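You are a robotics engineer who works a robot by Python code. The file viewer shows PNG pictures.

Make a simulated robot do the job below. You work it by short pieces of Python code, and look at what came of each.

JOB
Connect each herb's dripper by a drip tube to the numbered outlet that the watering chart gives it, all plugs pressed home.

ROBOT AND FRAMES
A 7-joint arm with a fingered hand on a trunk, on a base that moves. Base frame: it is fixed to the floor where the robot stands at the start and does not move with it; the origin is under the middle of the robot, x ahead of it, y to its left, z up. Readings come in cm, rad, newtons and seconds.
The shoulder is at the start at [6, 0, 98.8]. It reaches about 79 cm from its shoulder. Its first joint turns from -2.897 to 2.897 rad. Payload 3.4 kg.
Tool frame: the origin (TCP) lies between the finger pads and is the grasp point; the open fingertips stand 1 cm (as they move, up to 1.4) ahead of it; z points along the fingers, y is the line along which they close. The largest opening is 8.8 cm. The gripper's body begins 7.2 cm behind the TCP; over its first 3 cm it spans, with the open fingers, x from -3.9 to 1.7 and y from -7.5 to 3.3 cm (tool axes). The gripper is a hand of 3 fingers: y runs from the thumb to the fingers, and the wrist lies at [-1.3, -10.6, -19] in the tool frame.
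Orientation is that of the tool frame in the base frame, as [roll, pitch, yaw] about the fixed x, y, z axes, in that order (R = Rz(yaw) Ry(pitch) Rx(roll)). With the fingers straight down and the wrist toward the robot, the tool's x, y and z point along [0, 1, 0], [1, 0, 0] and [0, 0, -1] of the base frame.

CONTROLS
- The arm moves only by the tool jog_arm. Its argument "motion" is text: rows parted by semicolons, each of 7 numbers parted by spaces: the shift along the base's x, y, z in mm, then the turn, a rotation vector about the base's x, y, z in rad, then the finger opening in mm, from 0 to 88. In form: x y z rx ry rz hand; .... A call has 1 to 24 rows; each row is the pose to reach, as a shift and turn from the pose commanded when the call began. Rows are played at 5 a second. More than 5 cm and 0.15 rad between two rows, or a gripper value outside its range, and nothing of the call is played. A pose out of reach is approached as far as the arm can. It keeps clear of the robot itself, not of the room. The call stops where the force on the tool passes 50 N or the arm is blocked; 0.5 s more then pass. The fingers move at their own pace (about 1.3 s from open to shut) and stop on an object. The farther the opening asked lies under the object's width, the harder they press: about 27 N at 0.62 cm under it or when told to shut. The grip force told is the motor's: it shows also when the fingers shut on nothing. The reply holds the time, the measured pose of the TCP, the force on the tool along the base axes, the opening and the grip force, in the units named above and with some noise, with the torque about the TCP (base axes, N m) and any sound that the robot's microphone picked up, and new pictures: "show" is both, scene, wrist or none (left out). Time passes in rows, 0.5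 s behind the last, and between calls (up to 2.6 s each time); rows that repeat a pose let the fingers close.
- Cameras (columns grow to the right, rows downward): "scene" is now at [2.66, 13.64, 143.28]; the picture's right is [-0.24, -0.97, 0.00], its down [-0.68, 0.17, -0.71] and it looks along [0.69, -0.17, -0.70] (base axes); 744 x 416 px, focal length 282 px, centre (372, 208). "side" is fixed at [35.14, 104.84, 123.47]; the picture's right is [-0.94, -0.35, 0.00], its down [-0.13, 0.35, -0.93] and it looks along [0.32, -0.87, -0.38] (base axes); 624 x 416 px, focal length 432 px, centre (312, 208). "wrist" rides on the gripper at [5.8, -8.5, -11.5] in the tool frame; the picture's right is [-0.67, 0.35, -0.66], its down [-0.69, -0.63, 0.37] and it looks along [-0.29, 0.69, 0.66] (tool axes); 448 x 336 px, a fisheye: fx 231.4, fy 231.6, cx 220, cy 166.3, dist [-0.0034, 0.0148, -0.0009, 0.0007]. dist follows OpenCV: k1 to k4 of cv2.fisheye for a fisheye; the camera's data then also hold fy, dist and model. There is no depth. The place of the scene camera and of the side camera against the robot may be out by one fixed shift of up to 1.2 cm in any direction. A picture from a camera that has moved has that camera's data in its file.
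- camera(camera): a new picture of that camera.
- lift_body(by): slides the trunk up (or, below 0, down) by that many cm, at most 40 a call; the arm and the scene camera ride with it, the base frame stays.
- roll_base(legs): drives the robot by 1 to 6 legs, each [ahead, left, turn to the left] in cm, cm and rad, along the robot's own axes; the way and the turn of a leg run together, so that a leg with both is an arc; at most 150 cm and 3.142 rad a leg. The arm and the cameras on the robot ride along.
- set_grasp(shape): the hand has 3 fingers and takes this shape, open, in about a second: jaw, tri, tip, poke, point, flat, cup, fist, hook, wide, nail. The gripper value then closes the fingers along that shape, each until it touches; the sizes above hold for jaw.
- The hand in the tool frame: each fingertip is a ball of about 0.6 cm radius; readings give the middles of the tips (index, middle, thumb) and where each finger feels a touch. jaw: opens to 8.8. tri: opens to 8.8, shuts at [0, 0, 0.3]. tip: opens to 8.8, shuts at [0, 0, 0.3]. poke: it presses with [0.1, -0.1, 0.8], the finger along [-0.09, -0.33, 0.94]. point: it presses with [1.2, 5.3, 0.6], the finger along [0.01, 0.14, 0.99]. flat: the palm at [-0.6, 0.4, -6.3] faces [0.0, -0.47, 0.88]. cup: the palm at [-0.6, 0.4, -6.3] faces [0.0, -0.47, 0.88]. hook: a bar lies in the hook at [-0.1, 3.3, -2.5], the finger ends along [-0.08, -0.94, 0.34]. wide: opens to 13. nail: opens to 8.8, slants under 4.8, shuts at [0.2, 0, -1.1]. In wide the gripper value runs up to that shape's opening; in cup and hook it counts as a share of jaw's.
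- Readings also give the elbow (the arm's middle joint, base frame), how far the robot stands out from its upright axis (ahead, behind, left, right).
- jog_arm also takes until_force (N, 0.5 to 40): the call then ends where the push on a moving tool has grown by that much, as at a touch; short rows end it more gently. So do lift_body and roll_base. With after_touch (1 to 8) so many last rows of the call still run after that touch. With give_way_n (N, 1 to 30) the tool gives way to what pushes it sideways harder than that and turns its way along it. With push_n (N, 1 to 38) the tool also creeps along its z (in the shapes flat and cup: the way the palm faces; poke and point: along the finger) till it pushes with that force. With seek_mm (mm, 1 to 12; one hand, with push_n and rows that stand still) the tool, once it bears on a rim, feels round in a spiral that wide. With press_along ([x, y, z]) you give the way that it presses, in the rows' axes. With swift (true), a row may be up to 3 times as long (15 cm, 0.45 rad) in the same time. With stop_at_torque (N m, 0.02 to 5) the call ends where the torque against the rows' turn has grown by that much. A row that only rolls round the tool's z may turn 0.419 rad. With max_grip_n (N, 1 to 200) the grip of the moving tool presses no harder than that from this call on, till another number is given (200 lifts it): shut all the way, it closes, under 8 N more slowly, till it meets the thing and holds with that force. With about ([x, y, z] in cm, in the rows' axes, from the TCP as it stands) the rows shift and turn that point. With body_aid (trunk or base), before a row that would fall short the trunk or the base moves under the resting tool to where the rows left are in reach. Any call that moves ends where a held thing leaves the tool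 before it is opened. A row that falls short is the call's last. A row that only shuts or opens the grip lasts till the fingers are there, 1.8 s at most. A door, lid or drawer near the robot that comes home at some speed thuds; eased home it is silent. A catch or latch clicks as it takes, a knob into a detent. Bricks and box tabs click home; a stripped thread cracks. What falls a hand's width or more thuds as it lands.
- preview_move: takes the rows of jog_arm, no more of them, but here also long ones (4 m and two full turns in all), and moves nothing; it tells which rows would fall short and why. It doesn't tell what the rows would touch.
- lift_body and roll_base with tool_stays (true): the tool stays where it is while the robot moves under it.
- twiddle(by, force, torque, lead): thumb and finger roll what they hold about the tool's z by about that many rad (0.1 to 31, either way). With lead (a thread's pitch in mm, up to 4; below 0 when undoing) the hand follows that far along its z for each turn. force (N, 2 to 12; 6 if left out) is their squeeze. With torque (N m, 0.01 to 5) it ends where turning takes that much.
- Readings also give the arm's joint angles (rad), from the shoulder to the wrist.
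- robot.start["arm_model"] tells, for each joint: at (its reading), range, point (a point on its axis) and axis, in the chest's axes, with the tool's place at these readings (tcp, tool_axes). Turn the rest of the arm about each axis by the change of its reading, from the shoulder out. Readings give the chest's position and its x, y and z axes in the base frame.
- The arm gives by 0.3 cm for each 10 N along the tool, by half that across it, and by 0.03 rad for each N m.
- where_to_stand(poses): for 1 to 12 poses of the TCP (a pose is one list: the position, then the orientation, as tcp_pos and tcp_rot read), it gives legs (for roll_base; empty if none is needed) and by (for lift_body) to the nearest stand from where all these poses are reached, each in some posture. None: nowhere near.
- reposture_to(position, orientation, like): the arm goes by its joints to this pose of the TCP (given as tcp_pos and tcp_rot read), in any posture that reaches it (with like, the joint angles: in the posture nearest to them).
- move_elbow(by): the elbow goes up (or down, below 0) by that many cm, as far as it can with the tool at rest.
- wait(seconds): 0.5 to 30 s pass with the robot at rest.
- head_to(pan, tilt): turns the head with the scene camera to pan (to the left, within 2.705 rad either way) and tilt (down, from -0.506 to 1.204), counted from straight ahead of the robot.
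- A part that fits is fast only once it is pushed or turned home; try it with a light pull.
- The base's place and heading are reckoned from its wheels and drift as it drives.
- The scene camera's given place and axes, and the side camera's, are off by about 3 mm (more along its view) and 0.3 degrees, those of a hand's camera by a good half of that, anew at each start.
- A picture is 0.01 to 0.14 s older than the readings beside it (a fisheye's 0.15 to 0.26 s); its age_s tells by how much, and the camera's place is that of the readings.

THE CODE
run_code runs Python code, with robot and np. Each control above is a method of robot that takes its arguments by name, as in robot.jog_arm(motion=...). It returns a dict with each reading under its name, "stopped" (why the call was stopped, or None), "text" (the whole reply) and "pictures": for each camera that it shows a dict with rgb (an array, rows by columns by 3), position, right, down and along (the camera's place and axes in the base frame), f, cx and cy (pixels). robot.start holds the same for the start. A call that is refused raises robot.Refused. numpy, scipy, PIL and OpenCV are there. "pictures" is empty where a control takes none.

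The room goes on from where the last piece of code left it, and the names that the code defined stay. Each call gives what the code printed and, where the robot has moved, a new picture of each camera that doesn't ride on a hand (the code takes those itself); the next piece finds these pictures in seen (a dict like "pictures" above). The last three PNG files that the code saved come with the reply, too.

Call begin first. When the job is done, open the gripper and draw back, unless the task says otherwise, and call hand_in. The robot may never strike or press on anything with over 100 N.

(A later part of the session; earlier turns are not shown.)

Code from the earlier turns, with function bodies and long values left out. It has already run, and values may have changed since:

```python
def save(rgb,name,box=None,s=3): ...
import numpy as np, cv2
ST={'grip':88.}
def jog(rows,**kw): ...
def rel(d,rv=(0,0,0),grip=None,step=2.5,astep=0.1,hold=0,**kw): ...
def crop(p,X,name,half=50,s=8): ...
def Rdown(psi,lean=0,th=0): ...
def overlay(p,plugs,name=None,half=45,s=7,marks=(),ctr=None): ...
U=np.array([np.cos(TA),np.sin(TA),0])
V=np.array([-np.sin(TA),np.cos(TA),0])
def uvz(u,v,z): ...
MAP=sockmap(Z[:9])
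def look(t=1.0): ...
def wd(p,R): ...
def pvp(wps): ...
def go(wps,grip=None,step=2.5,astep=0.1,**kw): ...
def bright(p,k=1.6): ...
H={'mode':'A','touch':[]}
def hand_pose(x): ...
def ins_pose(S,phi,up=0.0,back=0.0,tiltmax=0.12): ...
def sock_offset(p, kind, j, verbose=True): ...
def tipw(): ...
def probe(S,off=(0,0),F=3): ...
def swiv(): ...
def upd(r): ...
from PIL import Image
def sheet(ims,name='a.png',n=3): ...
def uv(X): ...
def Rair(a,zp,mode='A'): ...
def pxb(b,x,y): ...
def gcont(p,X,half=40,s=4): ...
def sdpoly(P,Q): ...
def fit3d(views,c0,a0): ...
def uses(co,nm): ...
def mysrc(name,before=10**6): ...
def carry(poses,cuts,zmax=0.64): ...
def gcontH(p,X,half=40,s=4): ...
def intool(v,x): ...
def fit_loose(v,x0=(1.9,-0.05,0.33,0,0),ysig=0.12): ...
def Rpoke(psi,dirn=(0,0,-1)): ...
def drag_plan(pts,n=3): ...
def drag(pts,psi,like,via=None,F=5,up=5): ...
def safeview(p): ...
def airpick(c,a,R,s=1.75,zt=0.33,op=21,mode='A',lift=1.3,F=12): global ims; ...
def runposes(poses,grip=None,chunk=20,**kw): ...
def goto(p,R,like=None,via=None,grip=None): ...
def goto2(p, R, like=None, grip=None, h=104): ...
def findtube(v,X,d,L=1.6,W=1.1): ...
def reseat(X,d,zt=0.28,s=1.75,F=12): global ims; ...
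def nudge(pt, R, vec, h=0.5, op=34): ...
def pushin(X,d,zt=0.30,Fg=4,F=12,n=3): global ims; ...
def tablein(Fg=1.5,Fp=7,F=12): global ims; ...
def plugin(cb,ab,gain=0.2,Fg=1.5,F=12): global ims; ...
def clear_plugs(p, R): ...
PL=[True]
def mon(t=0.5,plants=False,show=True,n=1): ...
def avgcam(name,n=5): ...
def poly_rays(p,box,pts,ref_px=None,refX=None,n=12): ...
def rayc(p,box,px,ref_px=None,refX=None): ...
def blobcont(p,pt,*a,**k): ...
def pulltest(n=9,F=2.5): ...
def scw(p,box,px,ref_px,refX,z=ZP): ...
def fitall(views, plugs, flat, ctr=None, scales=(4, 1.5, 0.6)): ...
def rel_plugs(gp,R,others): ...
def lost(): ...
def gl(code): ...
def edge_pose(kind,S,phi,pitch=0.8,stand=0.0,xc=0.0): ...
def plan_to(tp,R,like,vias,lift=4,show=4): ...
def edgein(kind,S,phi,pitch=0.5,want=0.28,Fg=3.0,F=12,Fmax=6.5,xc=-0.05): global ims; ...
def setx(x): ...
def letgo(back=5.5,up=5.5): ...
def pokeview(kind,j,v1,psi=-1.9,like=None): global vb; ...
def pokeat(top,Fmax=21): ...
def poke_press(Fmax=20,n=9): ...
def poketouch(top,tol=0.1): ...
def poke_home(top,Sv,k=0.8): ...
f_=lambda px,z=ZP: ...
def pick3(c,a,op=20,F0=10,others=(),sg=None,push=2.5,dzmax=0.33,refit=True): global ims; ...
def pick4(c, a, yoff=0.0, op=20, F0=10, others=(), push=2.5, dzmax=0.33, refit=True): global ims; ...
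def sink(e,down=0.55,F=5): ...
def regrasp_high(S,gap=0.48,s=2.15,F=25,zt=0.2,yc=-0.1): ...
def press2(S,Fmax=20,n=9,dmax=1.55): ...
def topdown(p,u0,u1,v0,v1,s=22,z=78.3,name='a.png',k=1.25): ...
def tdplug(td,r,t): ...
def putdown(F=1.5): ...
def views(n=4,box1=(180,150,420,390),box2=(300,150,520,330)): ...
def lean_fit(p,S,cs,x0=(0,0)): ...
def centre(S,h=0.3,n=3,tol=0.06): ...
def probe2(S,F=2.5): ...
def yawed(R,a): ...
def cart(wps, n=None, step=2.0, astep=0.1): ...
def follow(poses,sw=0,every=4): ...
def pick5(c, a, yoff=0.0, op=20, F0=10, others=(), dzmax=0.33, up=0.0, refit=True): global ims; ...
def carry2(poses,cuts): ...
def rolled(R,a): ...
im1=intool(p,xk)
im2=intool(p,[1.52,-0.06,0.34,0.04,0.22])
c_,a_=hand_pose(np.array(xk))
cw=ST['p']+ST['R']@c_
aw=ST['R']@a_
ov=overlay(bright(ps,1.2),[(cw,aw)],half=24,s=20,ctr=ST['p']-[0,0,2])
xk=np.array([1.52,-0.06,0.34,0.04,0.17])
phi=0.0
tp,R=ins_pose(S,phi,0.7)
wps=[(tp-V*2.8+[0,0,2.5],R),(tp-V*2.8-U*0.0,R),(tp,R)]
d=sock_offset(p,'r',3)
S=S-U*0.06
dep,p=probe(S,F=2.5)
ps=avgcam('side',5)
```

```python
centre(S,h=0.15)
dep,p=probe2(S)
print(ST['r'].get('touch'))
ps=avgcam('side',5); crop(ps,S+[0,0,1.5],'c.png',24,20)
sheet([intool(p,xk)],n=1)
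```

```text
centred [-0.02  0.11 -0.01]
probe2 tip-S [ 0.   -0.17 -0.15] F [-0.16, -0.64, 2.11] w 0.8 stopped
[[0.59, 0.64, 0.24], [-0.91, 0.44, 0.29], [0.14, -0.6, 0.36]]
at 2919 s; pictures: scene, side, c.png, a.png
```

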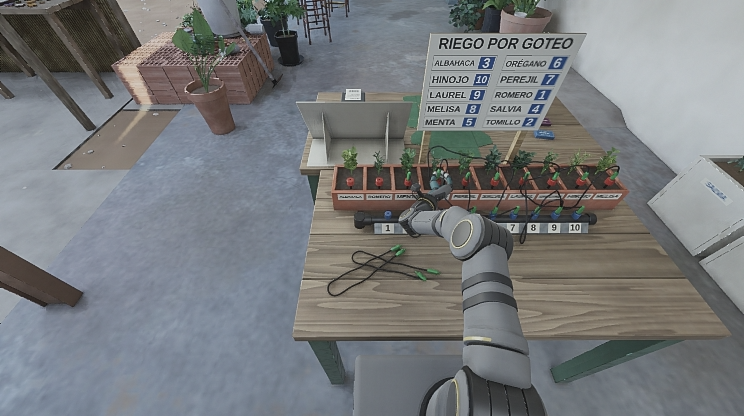

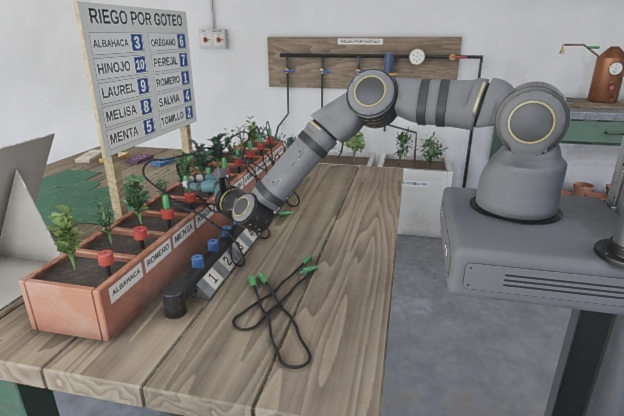

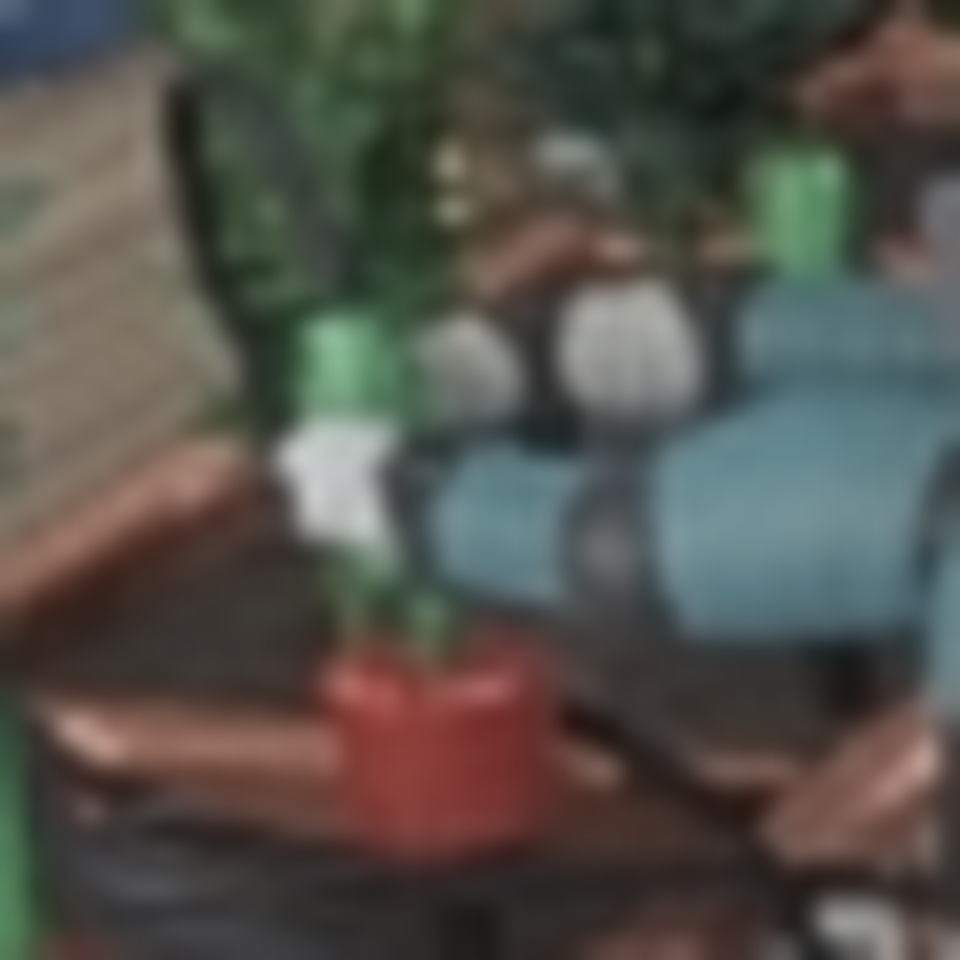

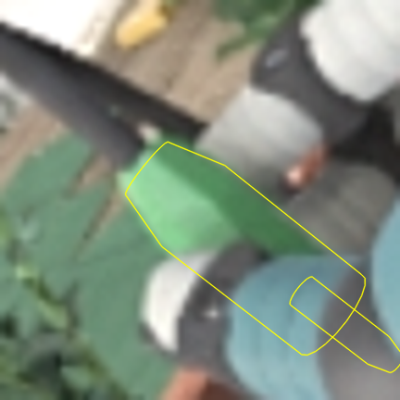

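```python
jog([[0,0,2,0,0,0,0],[0,0,3.5,0,0,0,0]]); look(0.5); print(uv(tipw()-S))
S2=S-V*0.42
centre(S2,h=0.25)
dep,p=probe2(S2)
print(ST['r'].get('touch'),uv(tipw()-S))
ps=avgcam('side',5); crop(ps,S+[0,0,1.5],'c.png',24,20)
sheet([intool(p,xk)],n=1)
```

```text
[-0.01  0.02  0.08]
centred [ 0.01 -0.03  0.08]
probe2 tip-S [ 0.04  0.09 -0.41] F [1.1, 0.88, 2.1] w 0.78 stopped
[[0.62, 0.64, 0.28], [-0.9, 0.43, 0.26], [-0.02, -0.69, 0.32]] [ 0.05 -0.34 -0.41]
at 2925 s; pictures: scene, side, c.png, a.png
```

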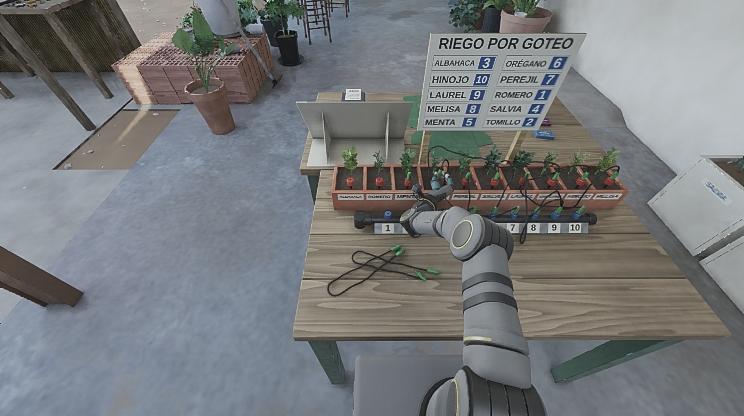

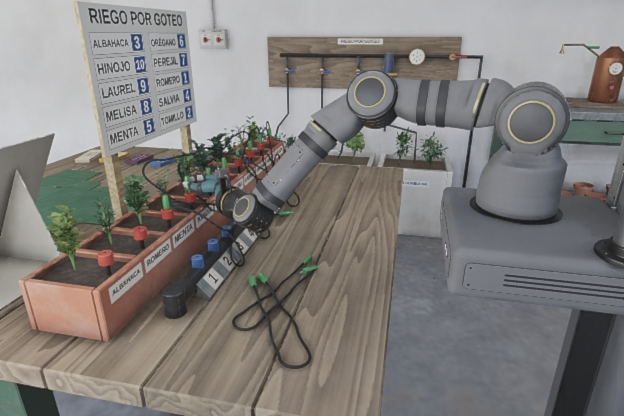

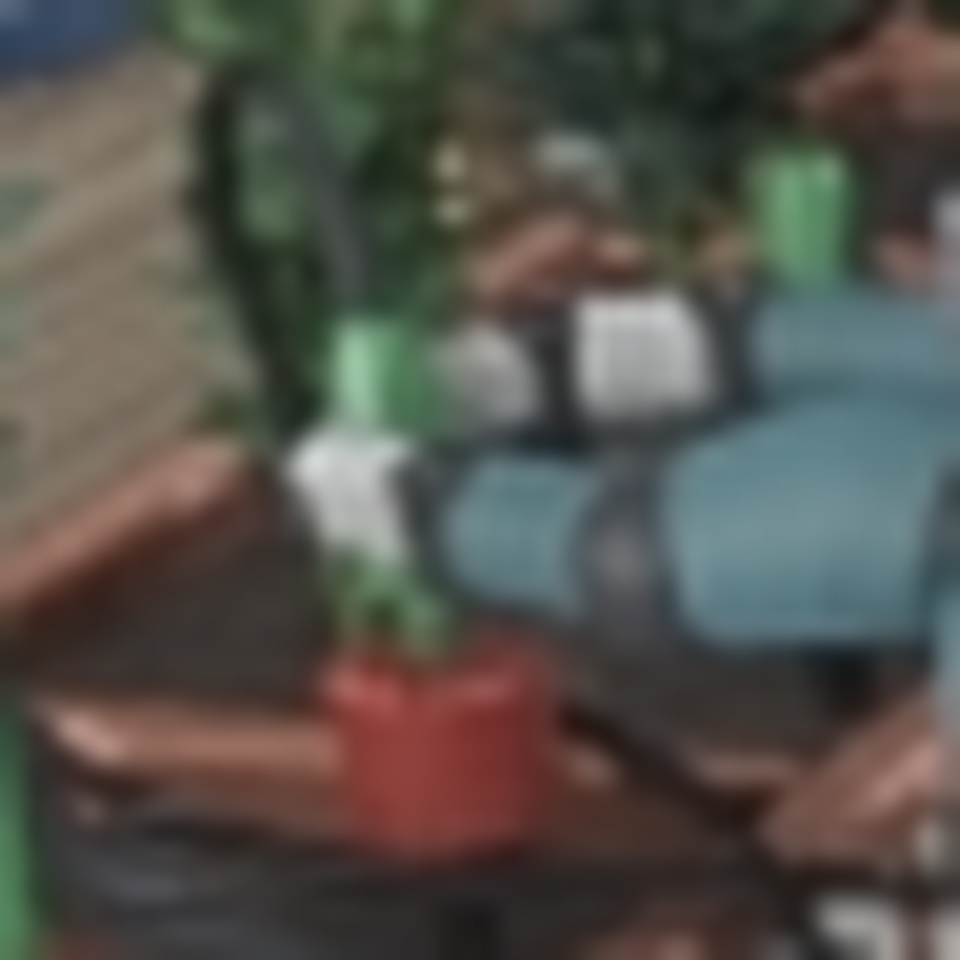

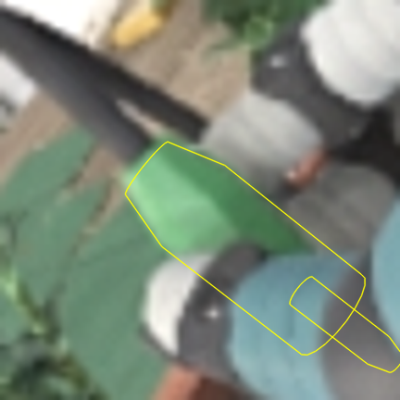

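```python
S=S-V*0.3
p=sink(-U*0.15+V*0.08,down=0.42,F=4)
print(ST['r'].get('touch'))
ps=avgcam('side',5); crop(ps,S+[0,0,1.5],'c.png',24,20)
sheet([intool(p,xk),intool(p,[1.45,-0.06,0.34,0.04,0.03])],n=2)
```

```text
sink True [0.76, 0.23, 3.3] [0.06, -0.03, -0.03] 0.68 depth 0.43
[[0.6, 0.59, 0.24], [-0.88, 0.39, 0.3], [0.1, -0.72, 0.3]]
at 2928 s; pictures: scene, side, c.png, a.png
```

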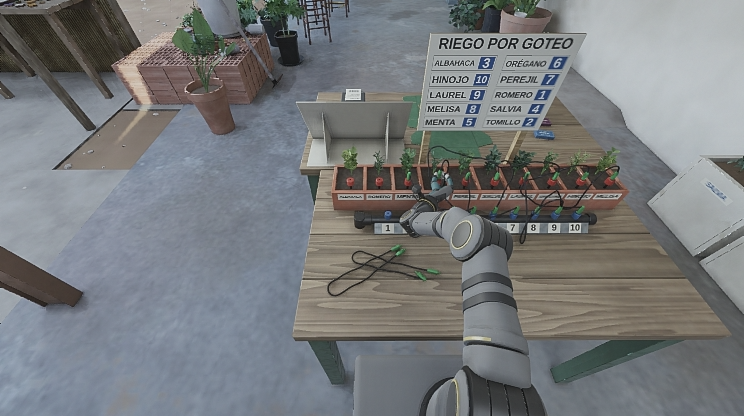

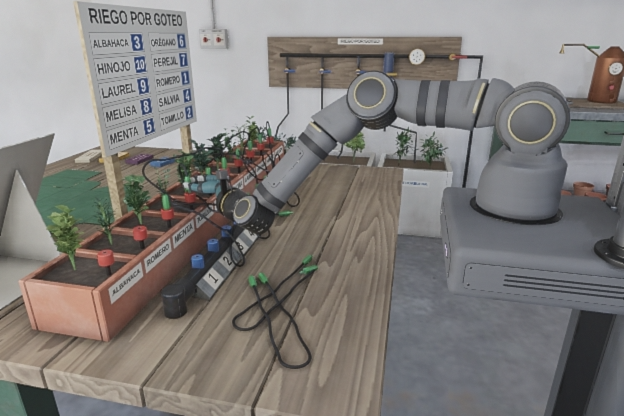

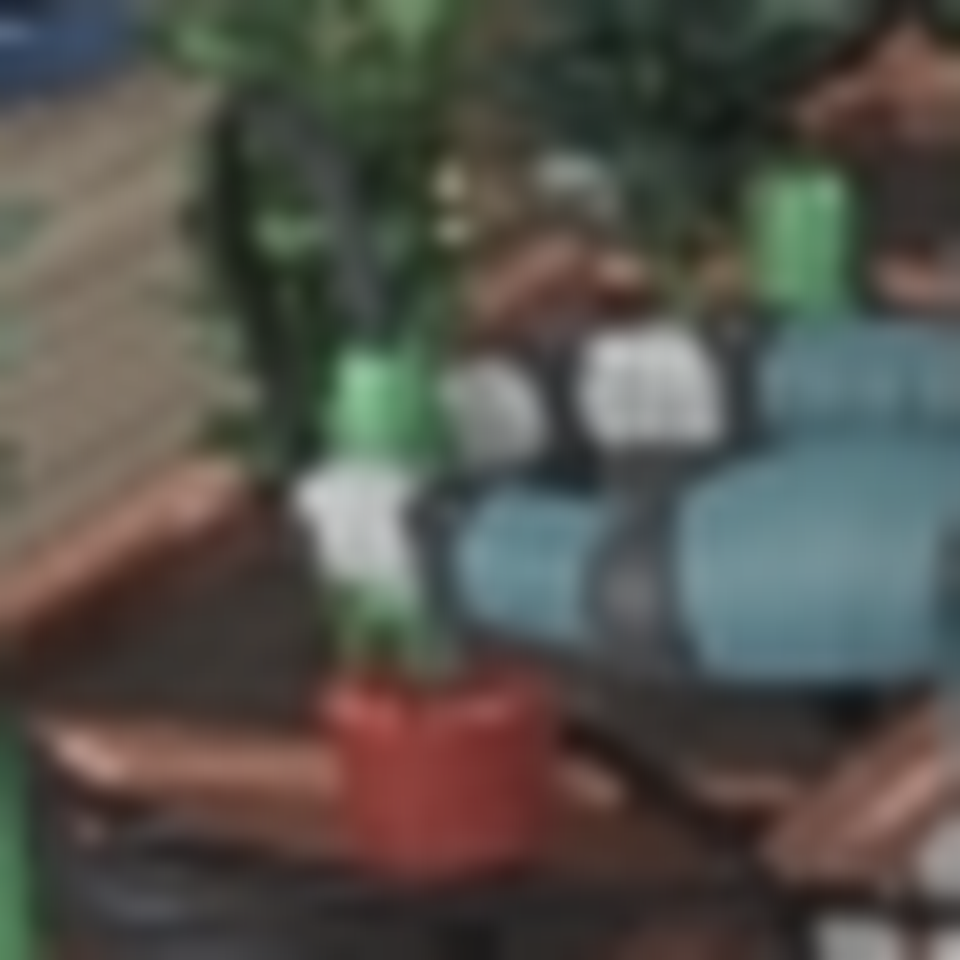

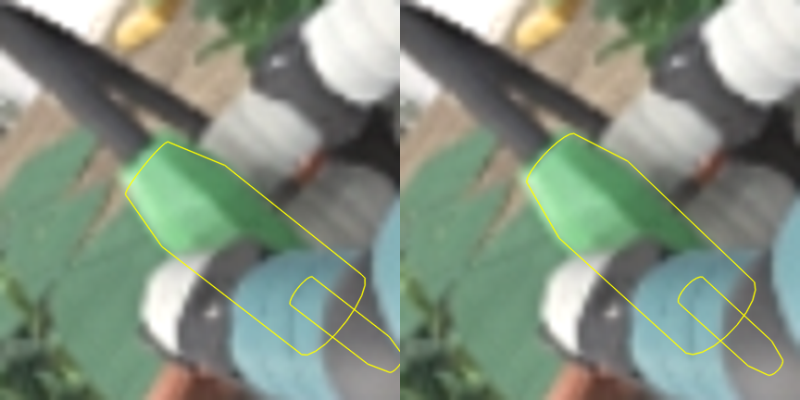

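```python
def wiggle(r_=0.7,down=1.5,n=12,F=5):
    rows=[[r_*np.sin(2*np.pi*(i+1)/6),r_*(1-np.cos(2*np.pi*(i+1)/6))*0.5*(1 if i<6 else -1),-down*(i+1)/n,0,0,0,0] for i in range(n)]
    r=jog(rows,until_force=F); p=look(0.6)
    print('wiggle',r['stopped'] is not None,ST['r']['mean force'],ST['r']['width'],'depth %.2f'%(S-tipw())[2],uv(tipw()-S),ST['r'].get('touch')); return p
p=wiggle(0.9,1.2,F=3)
ps=avgcam('side',5); crop(ps,S+[0,0,1.5],'c.png',24,20)
sheet([intool(p,xk),intool(p,[1.45,-0.06,0.34,0.04,0.03])],n=2)
```

```text
wiggle False [-0.02, 0.38, 4.08] 0.67 depth 0.59 [-0.08  0.05 -0.59] [[0.57, 0.62, 0.25], [-0.93, 0.4, 0.32], [-0.02, -0.73, 0.31]]
at 2931 s; pictures: scene, side, c.png, a.png
```

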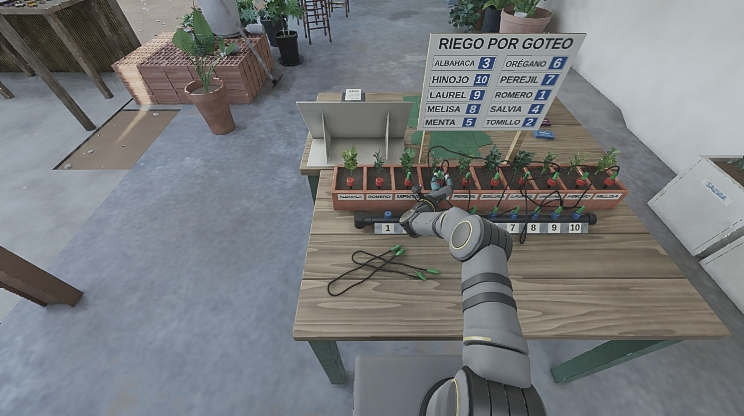

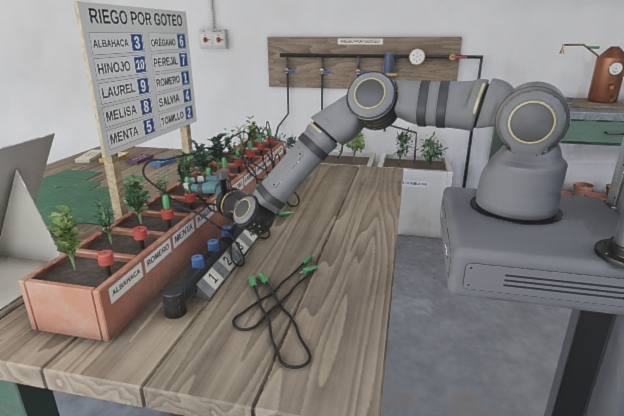

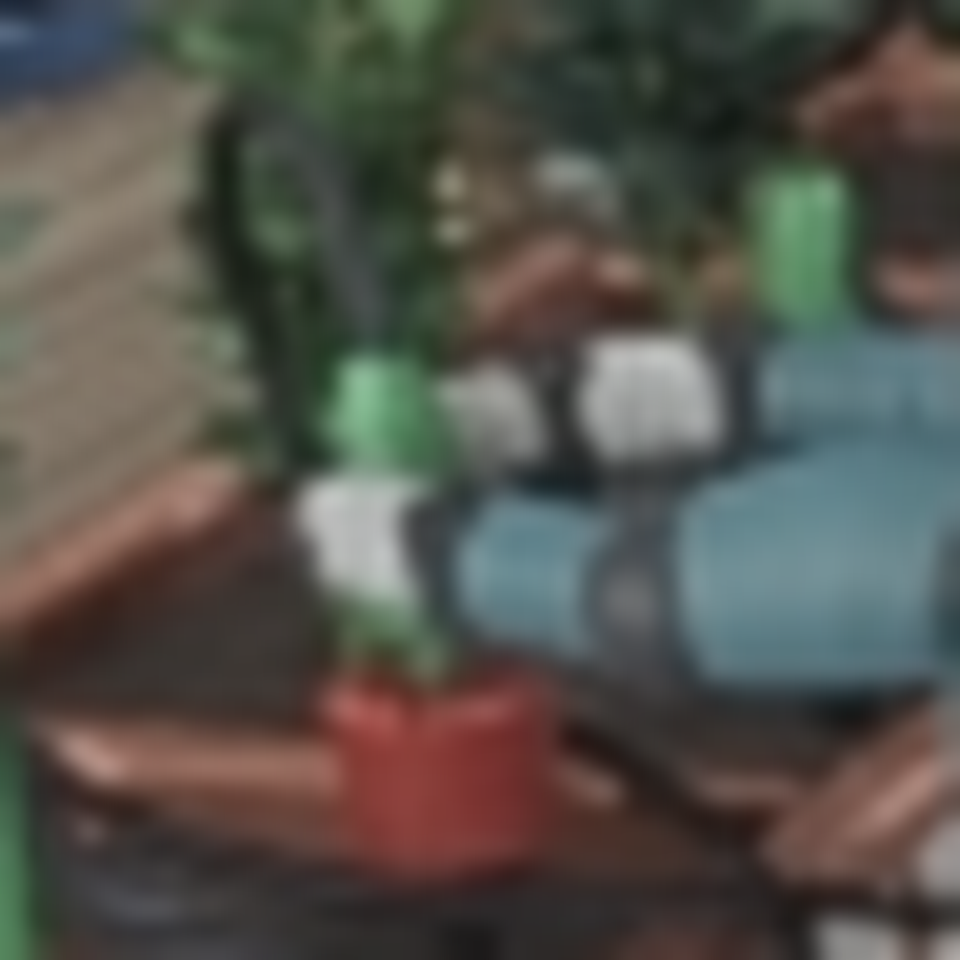

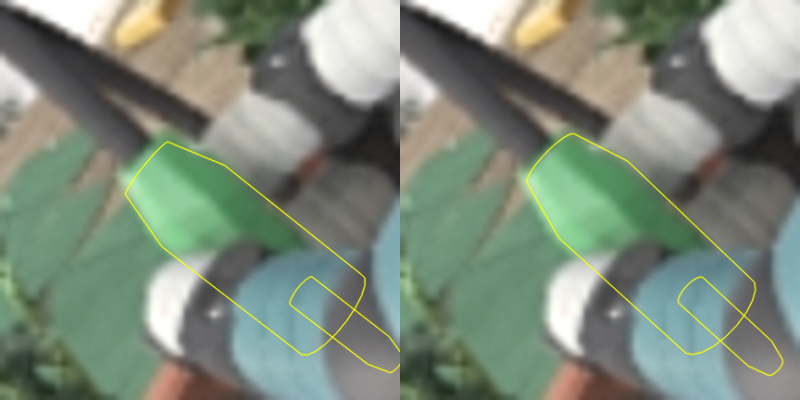

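```python
p=wiggle(0.5,2.2,F=3)
ps=avgcam('side',5); crop(ps,S+[0,0,1.5],'c.png',24,20)
sheet([intool(p,[1.35,-0.06,0.34,0.04,0.03]),intool(p,[1.45,-0.06,0.34,0.04,0.03])],n=2)
```

```text
wiggle False [0.48, -0.03, 6.2] 0.73 depth 0.62 [-0.05 -0.02 -0.62] [[0.61, 0.58, 0.29], [-0.89, 0.42, 0.31], [0.02, -0.73, 0.38]]
at 2934 s; pictures: scene, side, c.png, a.png
```

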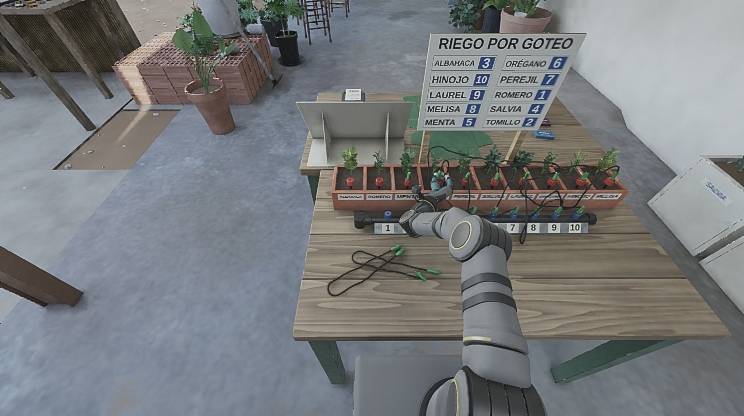

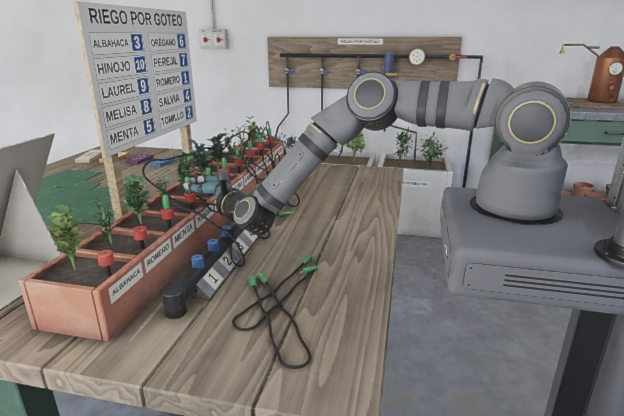

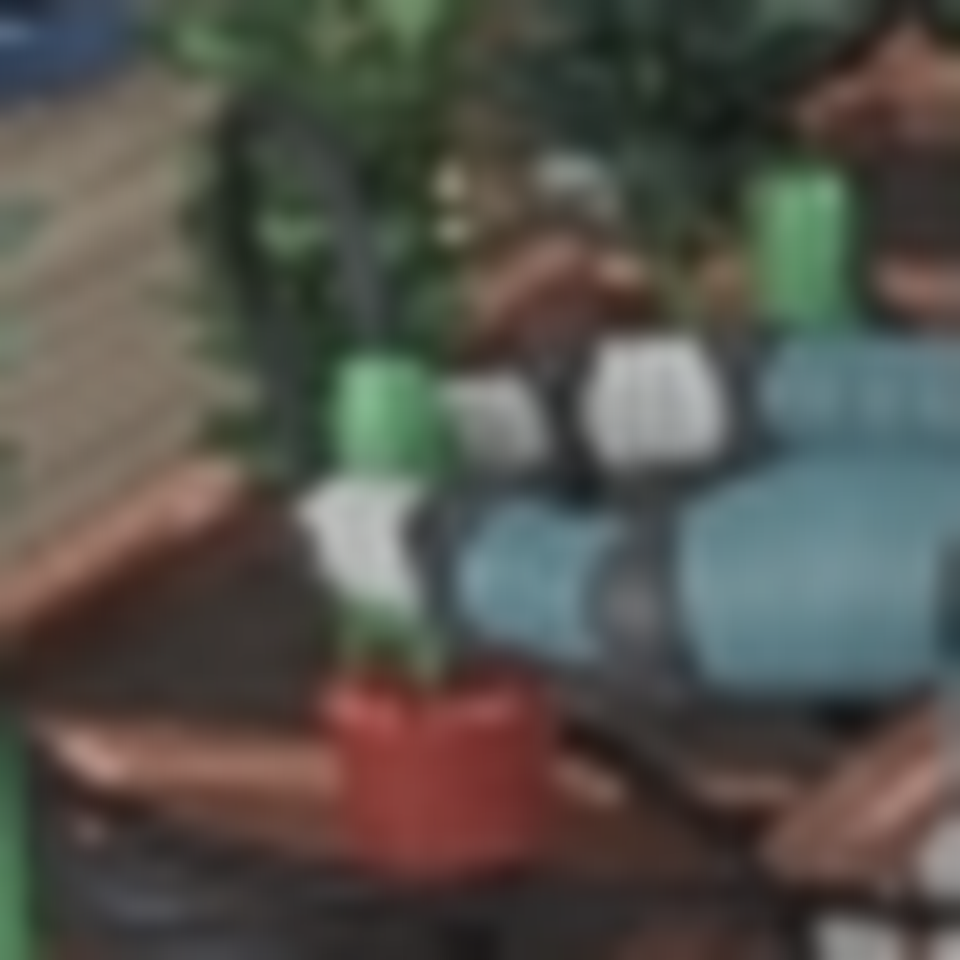

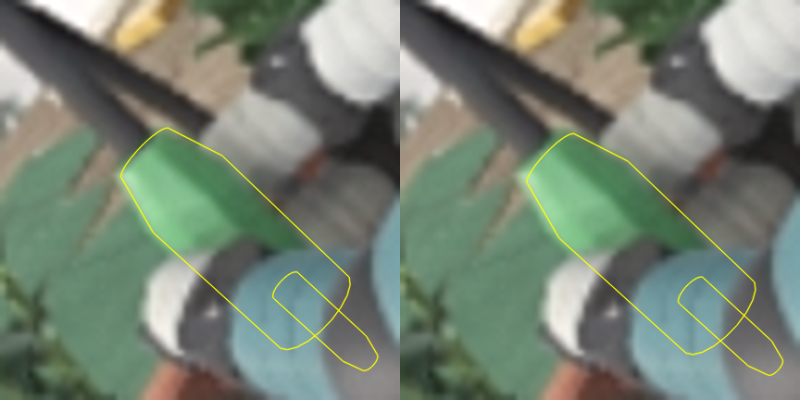

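```python
setx([1.37,-0.06,0.34,0.06,0.04]); t_=tipw(); S=np.r_[t_[:2],S[2]]; print(uv(S),uv(MAP['r'][3]),(S-t_)[2])
im=regrasp_high(S+U*0.1,gap=0.56)
ps=avgcam('side',5); crop(ps,S+[0,0,1.5],'c.png',24,20)
sheet([im],n=1); save(bright(ST['w'],1.3)['rgb'],'b.png',(110,110,350,320),4)
```

```text
[95.62 15.38 90.4 ] [95.31 15.49 90.48] 0.5003945242090566
at [ 0.02 -0.05  0.28] None
at 2941 s; pictures: scene, side, c.png, a.png, b.png
```

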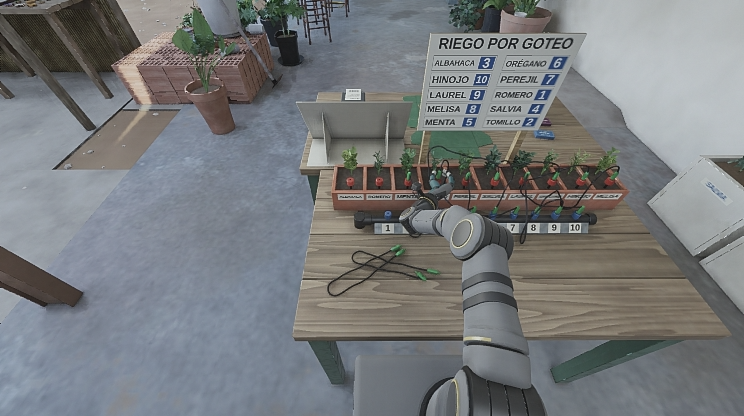

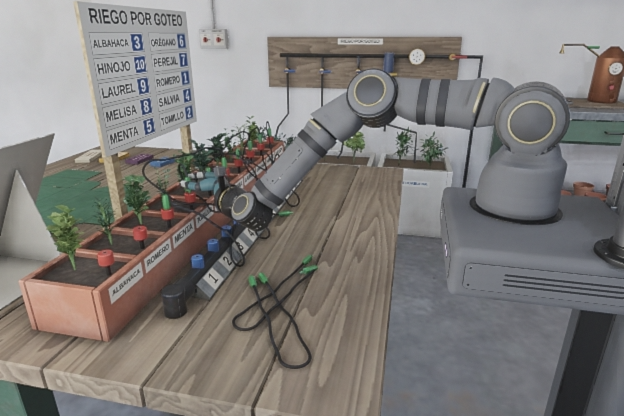

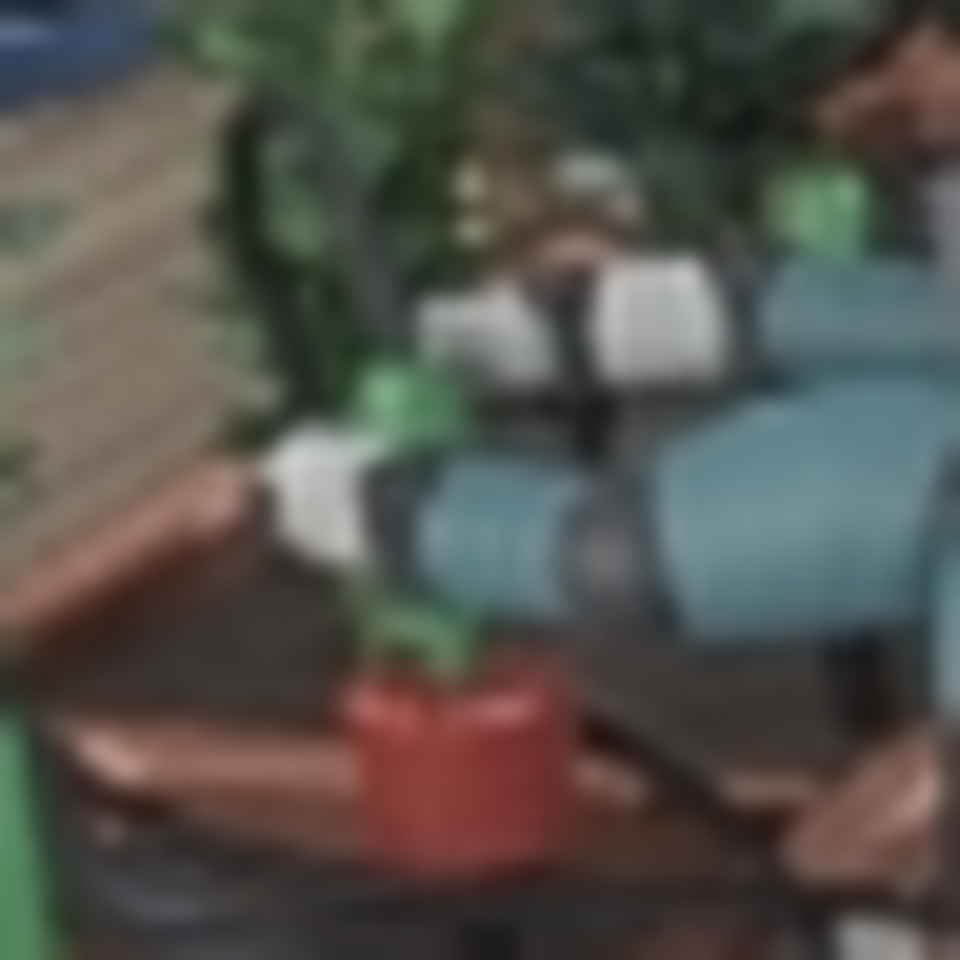

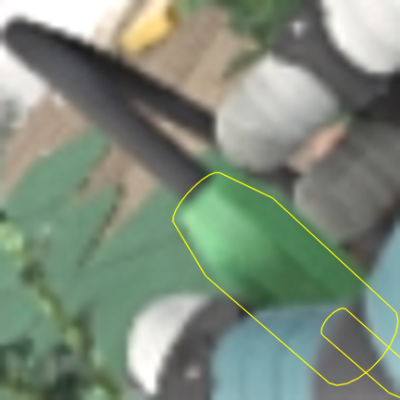

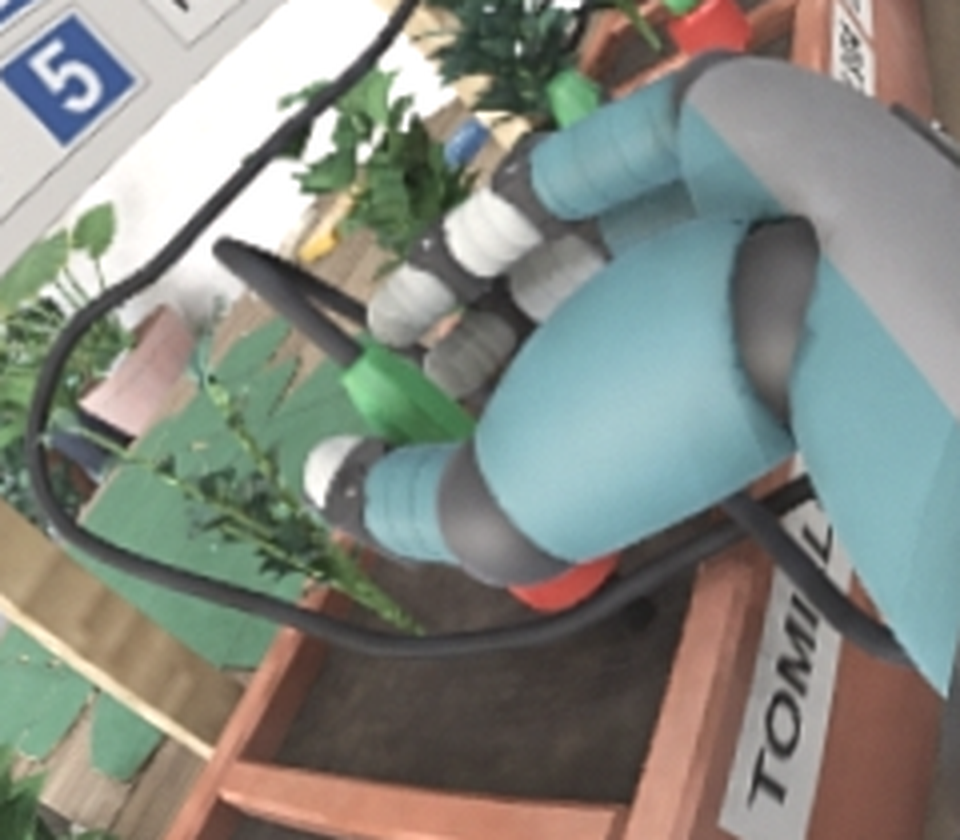

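```python
p0=ST['p'].copy(); rel(-U*0.14); p=look(0.8); print(uv(ST['p']-p0))
sheet([intool(p,[2.15,-0.1,0.2,0,0]),intool(p,[2.1,-0.1,0.3,0,0])],n=2)
```

```text
[-0.41 -0.03 -0.05]
at 2942 s; pictures: scene, side, a.png
```

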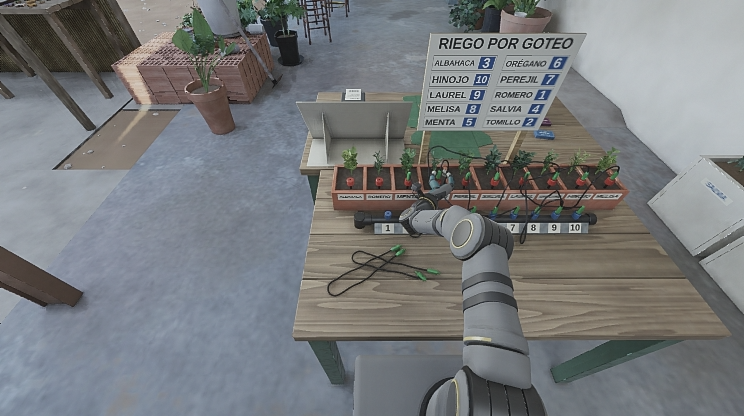

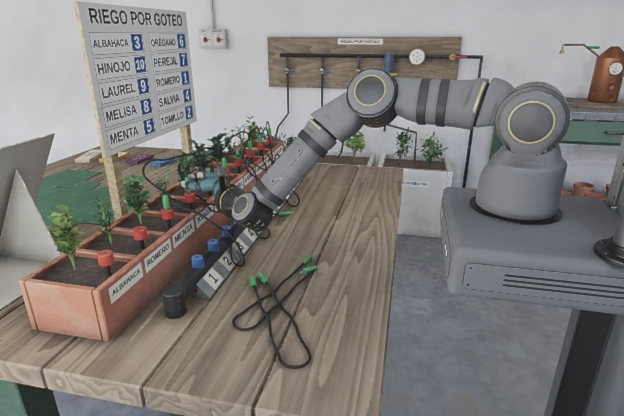

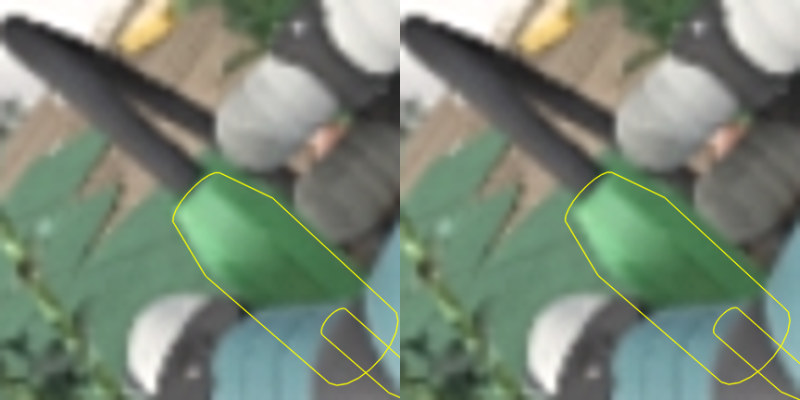

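```python
r=jog([[0]*7]*4,max_grip_n=25); p=look(0.5); print(r['width'],r['grip_force'],ST['r'].get('touch'),ST['r']['mean force'])
im1=intool(p,[2.15,-0.1,0.2,0,0])
ok=press2(S); p=look(0.5); print('snap',ok)
ps=avgcam('side',5); crop(ps,S+[0,0,1.5],'c.png',24,20)
sheet([im1,intool(p,[2.15,-0.1,0.2,0,0])],n=2)
```

```text
0.09 25.4 [[0.31, 0.84, -1.36], None, None] [2.03, 0.16, 2.9]
  press [0.47 0.74 6.22] depth 0.39 0.0 [0.53, None, None]
  press [0.15 0.52 5.49] depth 0.68 0.0 [0.47, None, None]
   ** heard thud 2949.0
  press [ 0.09 -0.13 -0.11] depth 1.14 0.0 []
snap False
at 2950 s; pictures: scene, side, c.png, a.png
```

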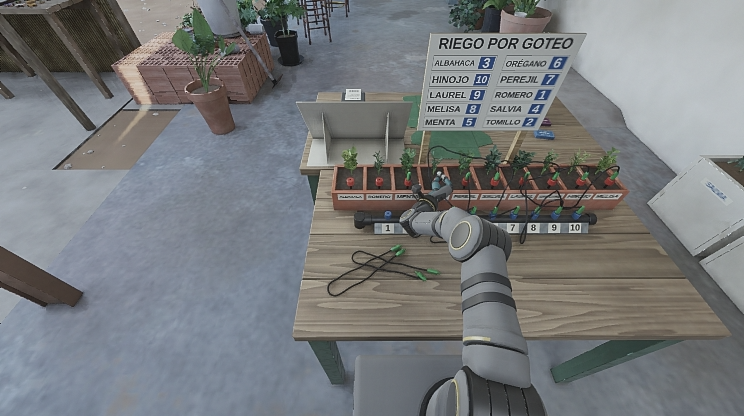

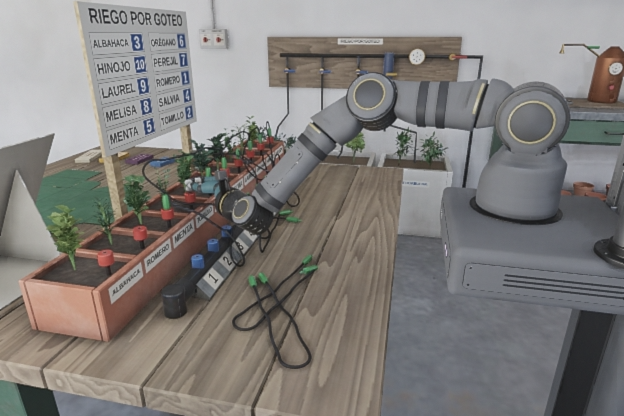

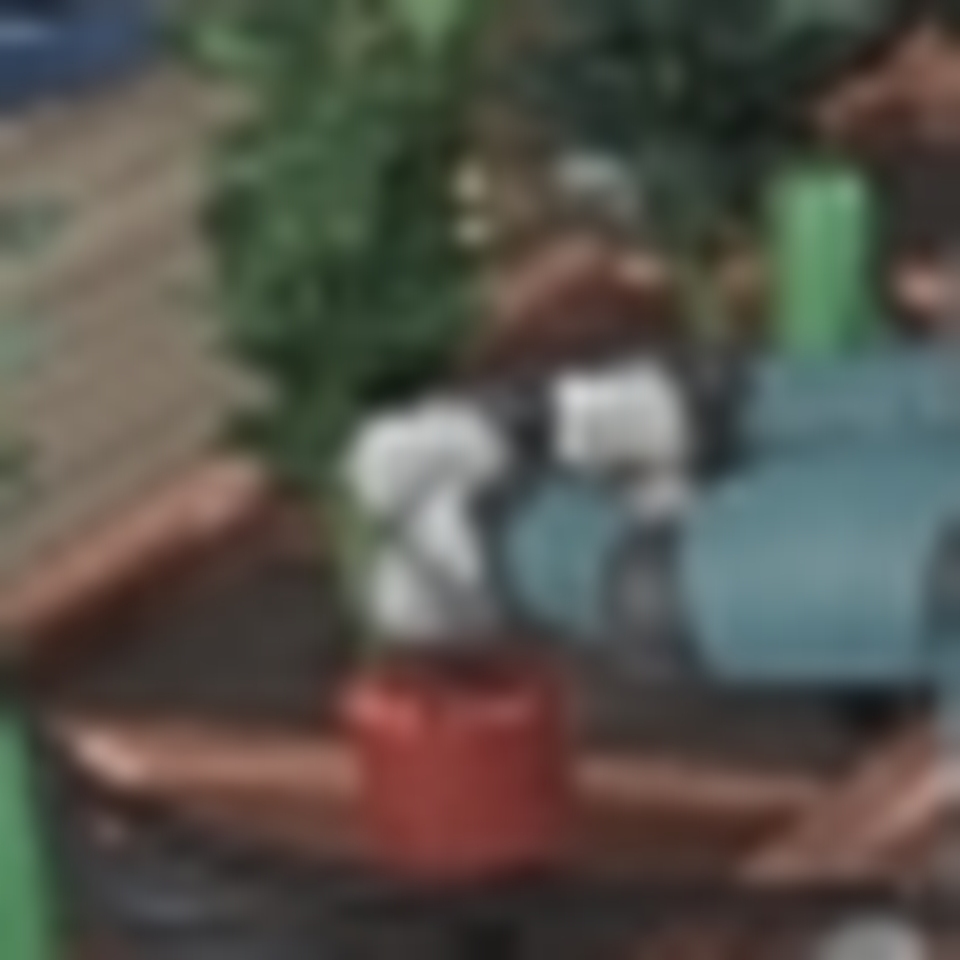

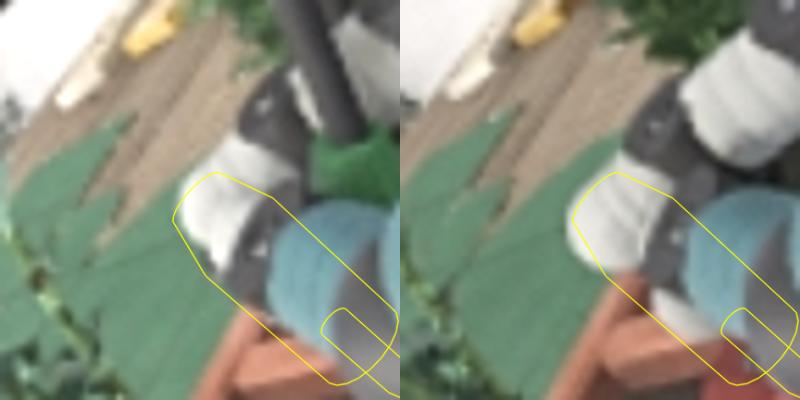

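```python
rel([0,0,1.5],grip=0); jog([[0,0,0,0,0,0,24]]*3); look(0.5); print(ST['r']['width'])
rel(-U*5+[0,0,4],step=1.5); PL[0]=False
R=Rdown(-1.7,0.1); tp=uvz(72,-5,92)
v1=goto2(tp,R,like=(-1.5,-0.4,1.0),grip=22)
print(ST['q'])
td=topdown(v1,64,90,-14,20,s=30)
save(bright(v1,1.3)['rgb'],'b.png',None,2)
pc=avgcam('scene',3); save(bright(pc,1.3)['rgb'],'c.png',(320,130,580,310),5)
```

```text
2.35
goto q [ 0.66  0.62  0.    1.69 -2.55 -0.38  2.23] 0 0.31
travel rows 32 clear 4.1 end [72.06  3.96 92.  ]
[ 0.43  0.65 -0.29  1.69 -2.23 -0.46  2.02]
at 2964 s; pictures: scene, side, a.png, b.png, c.png
```

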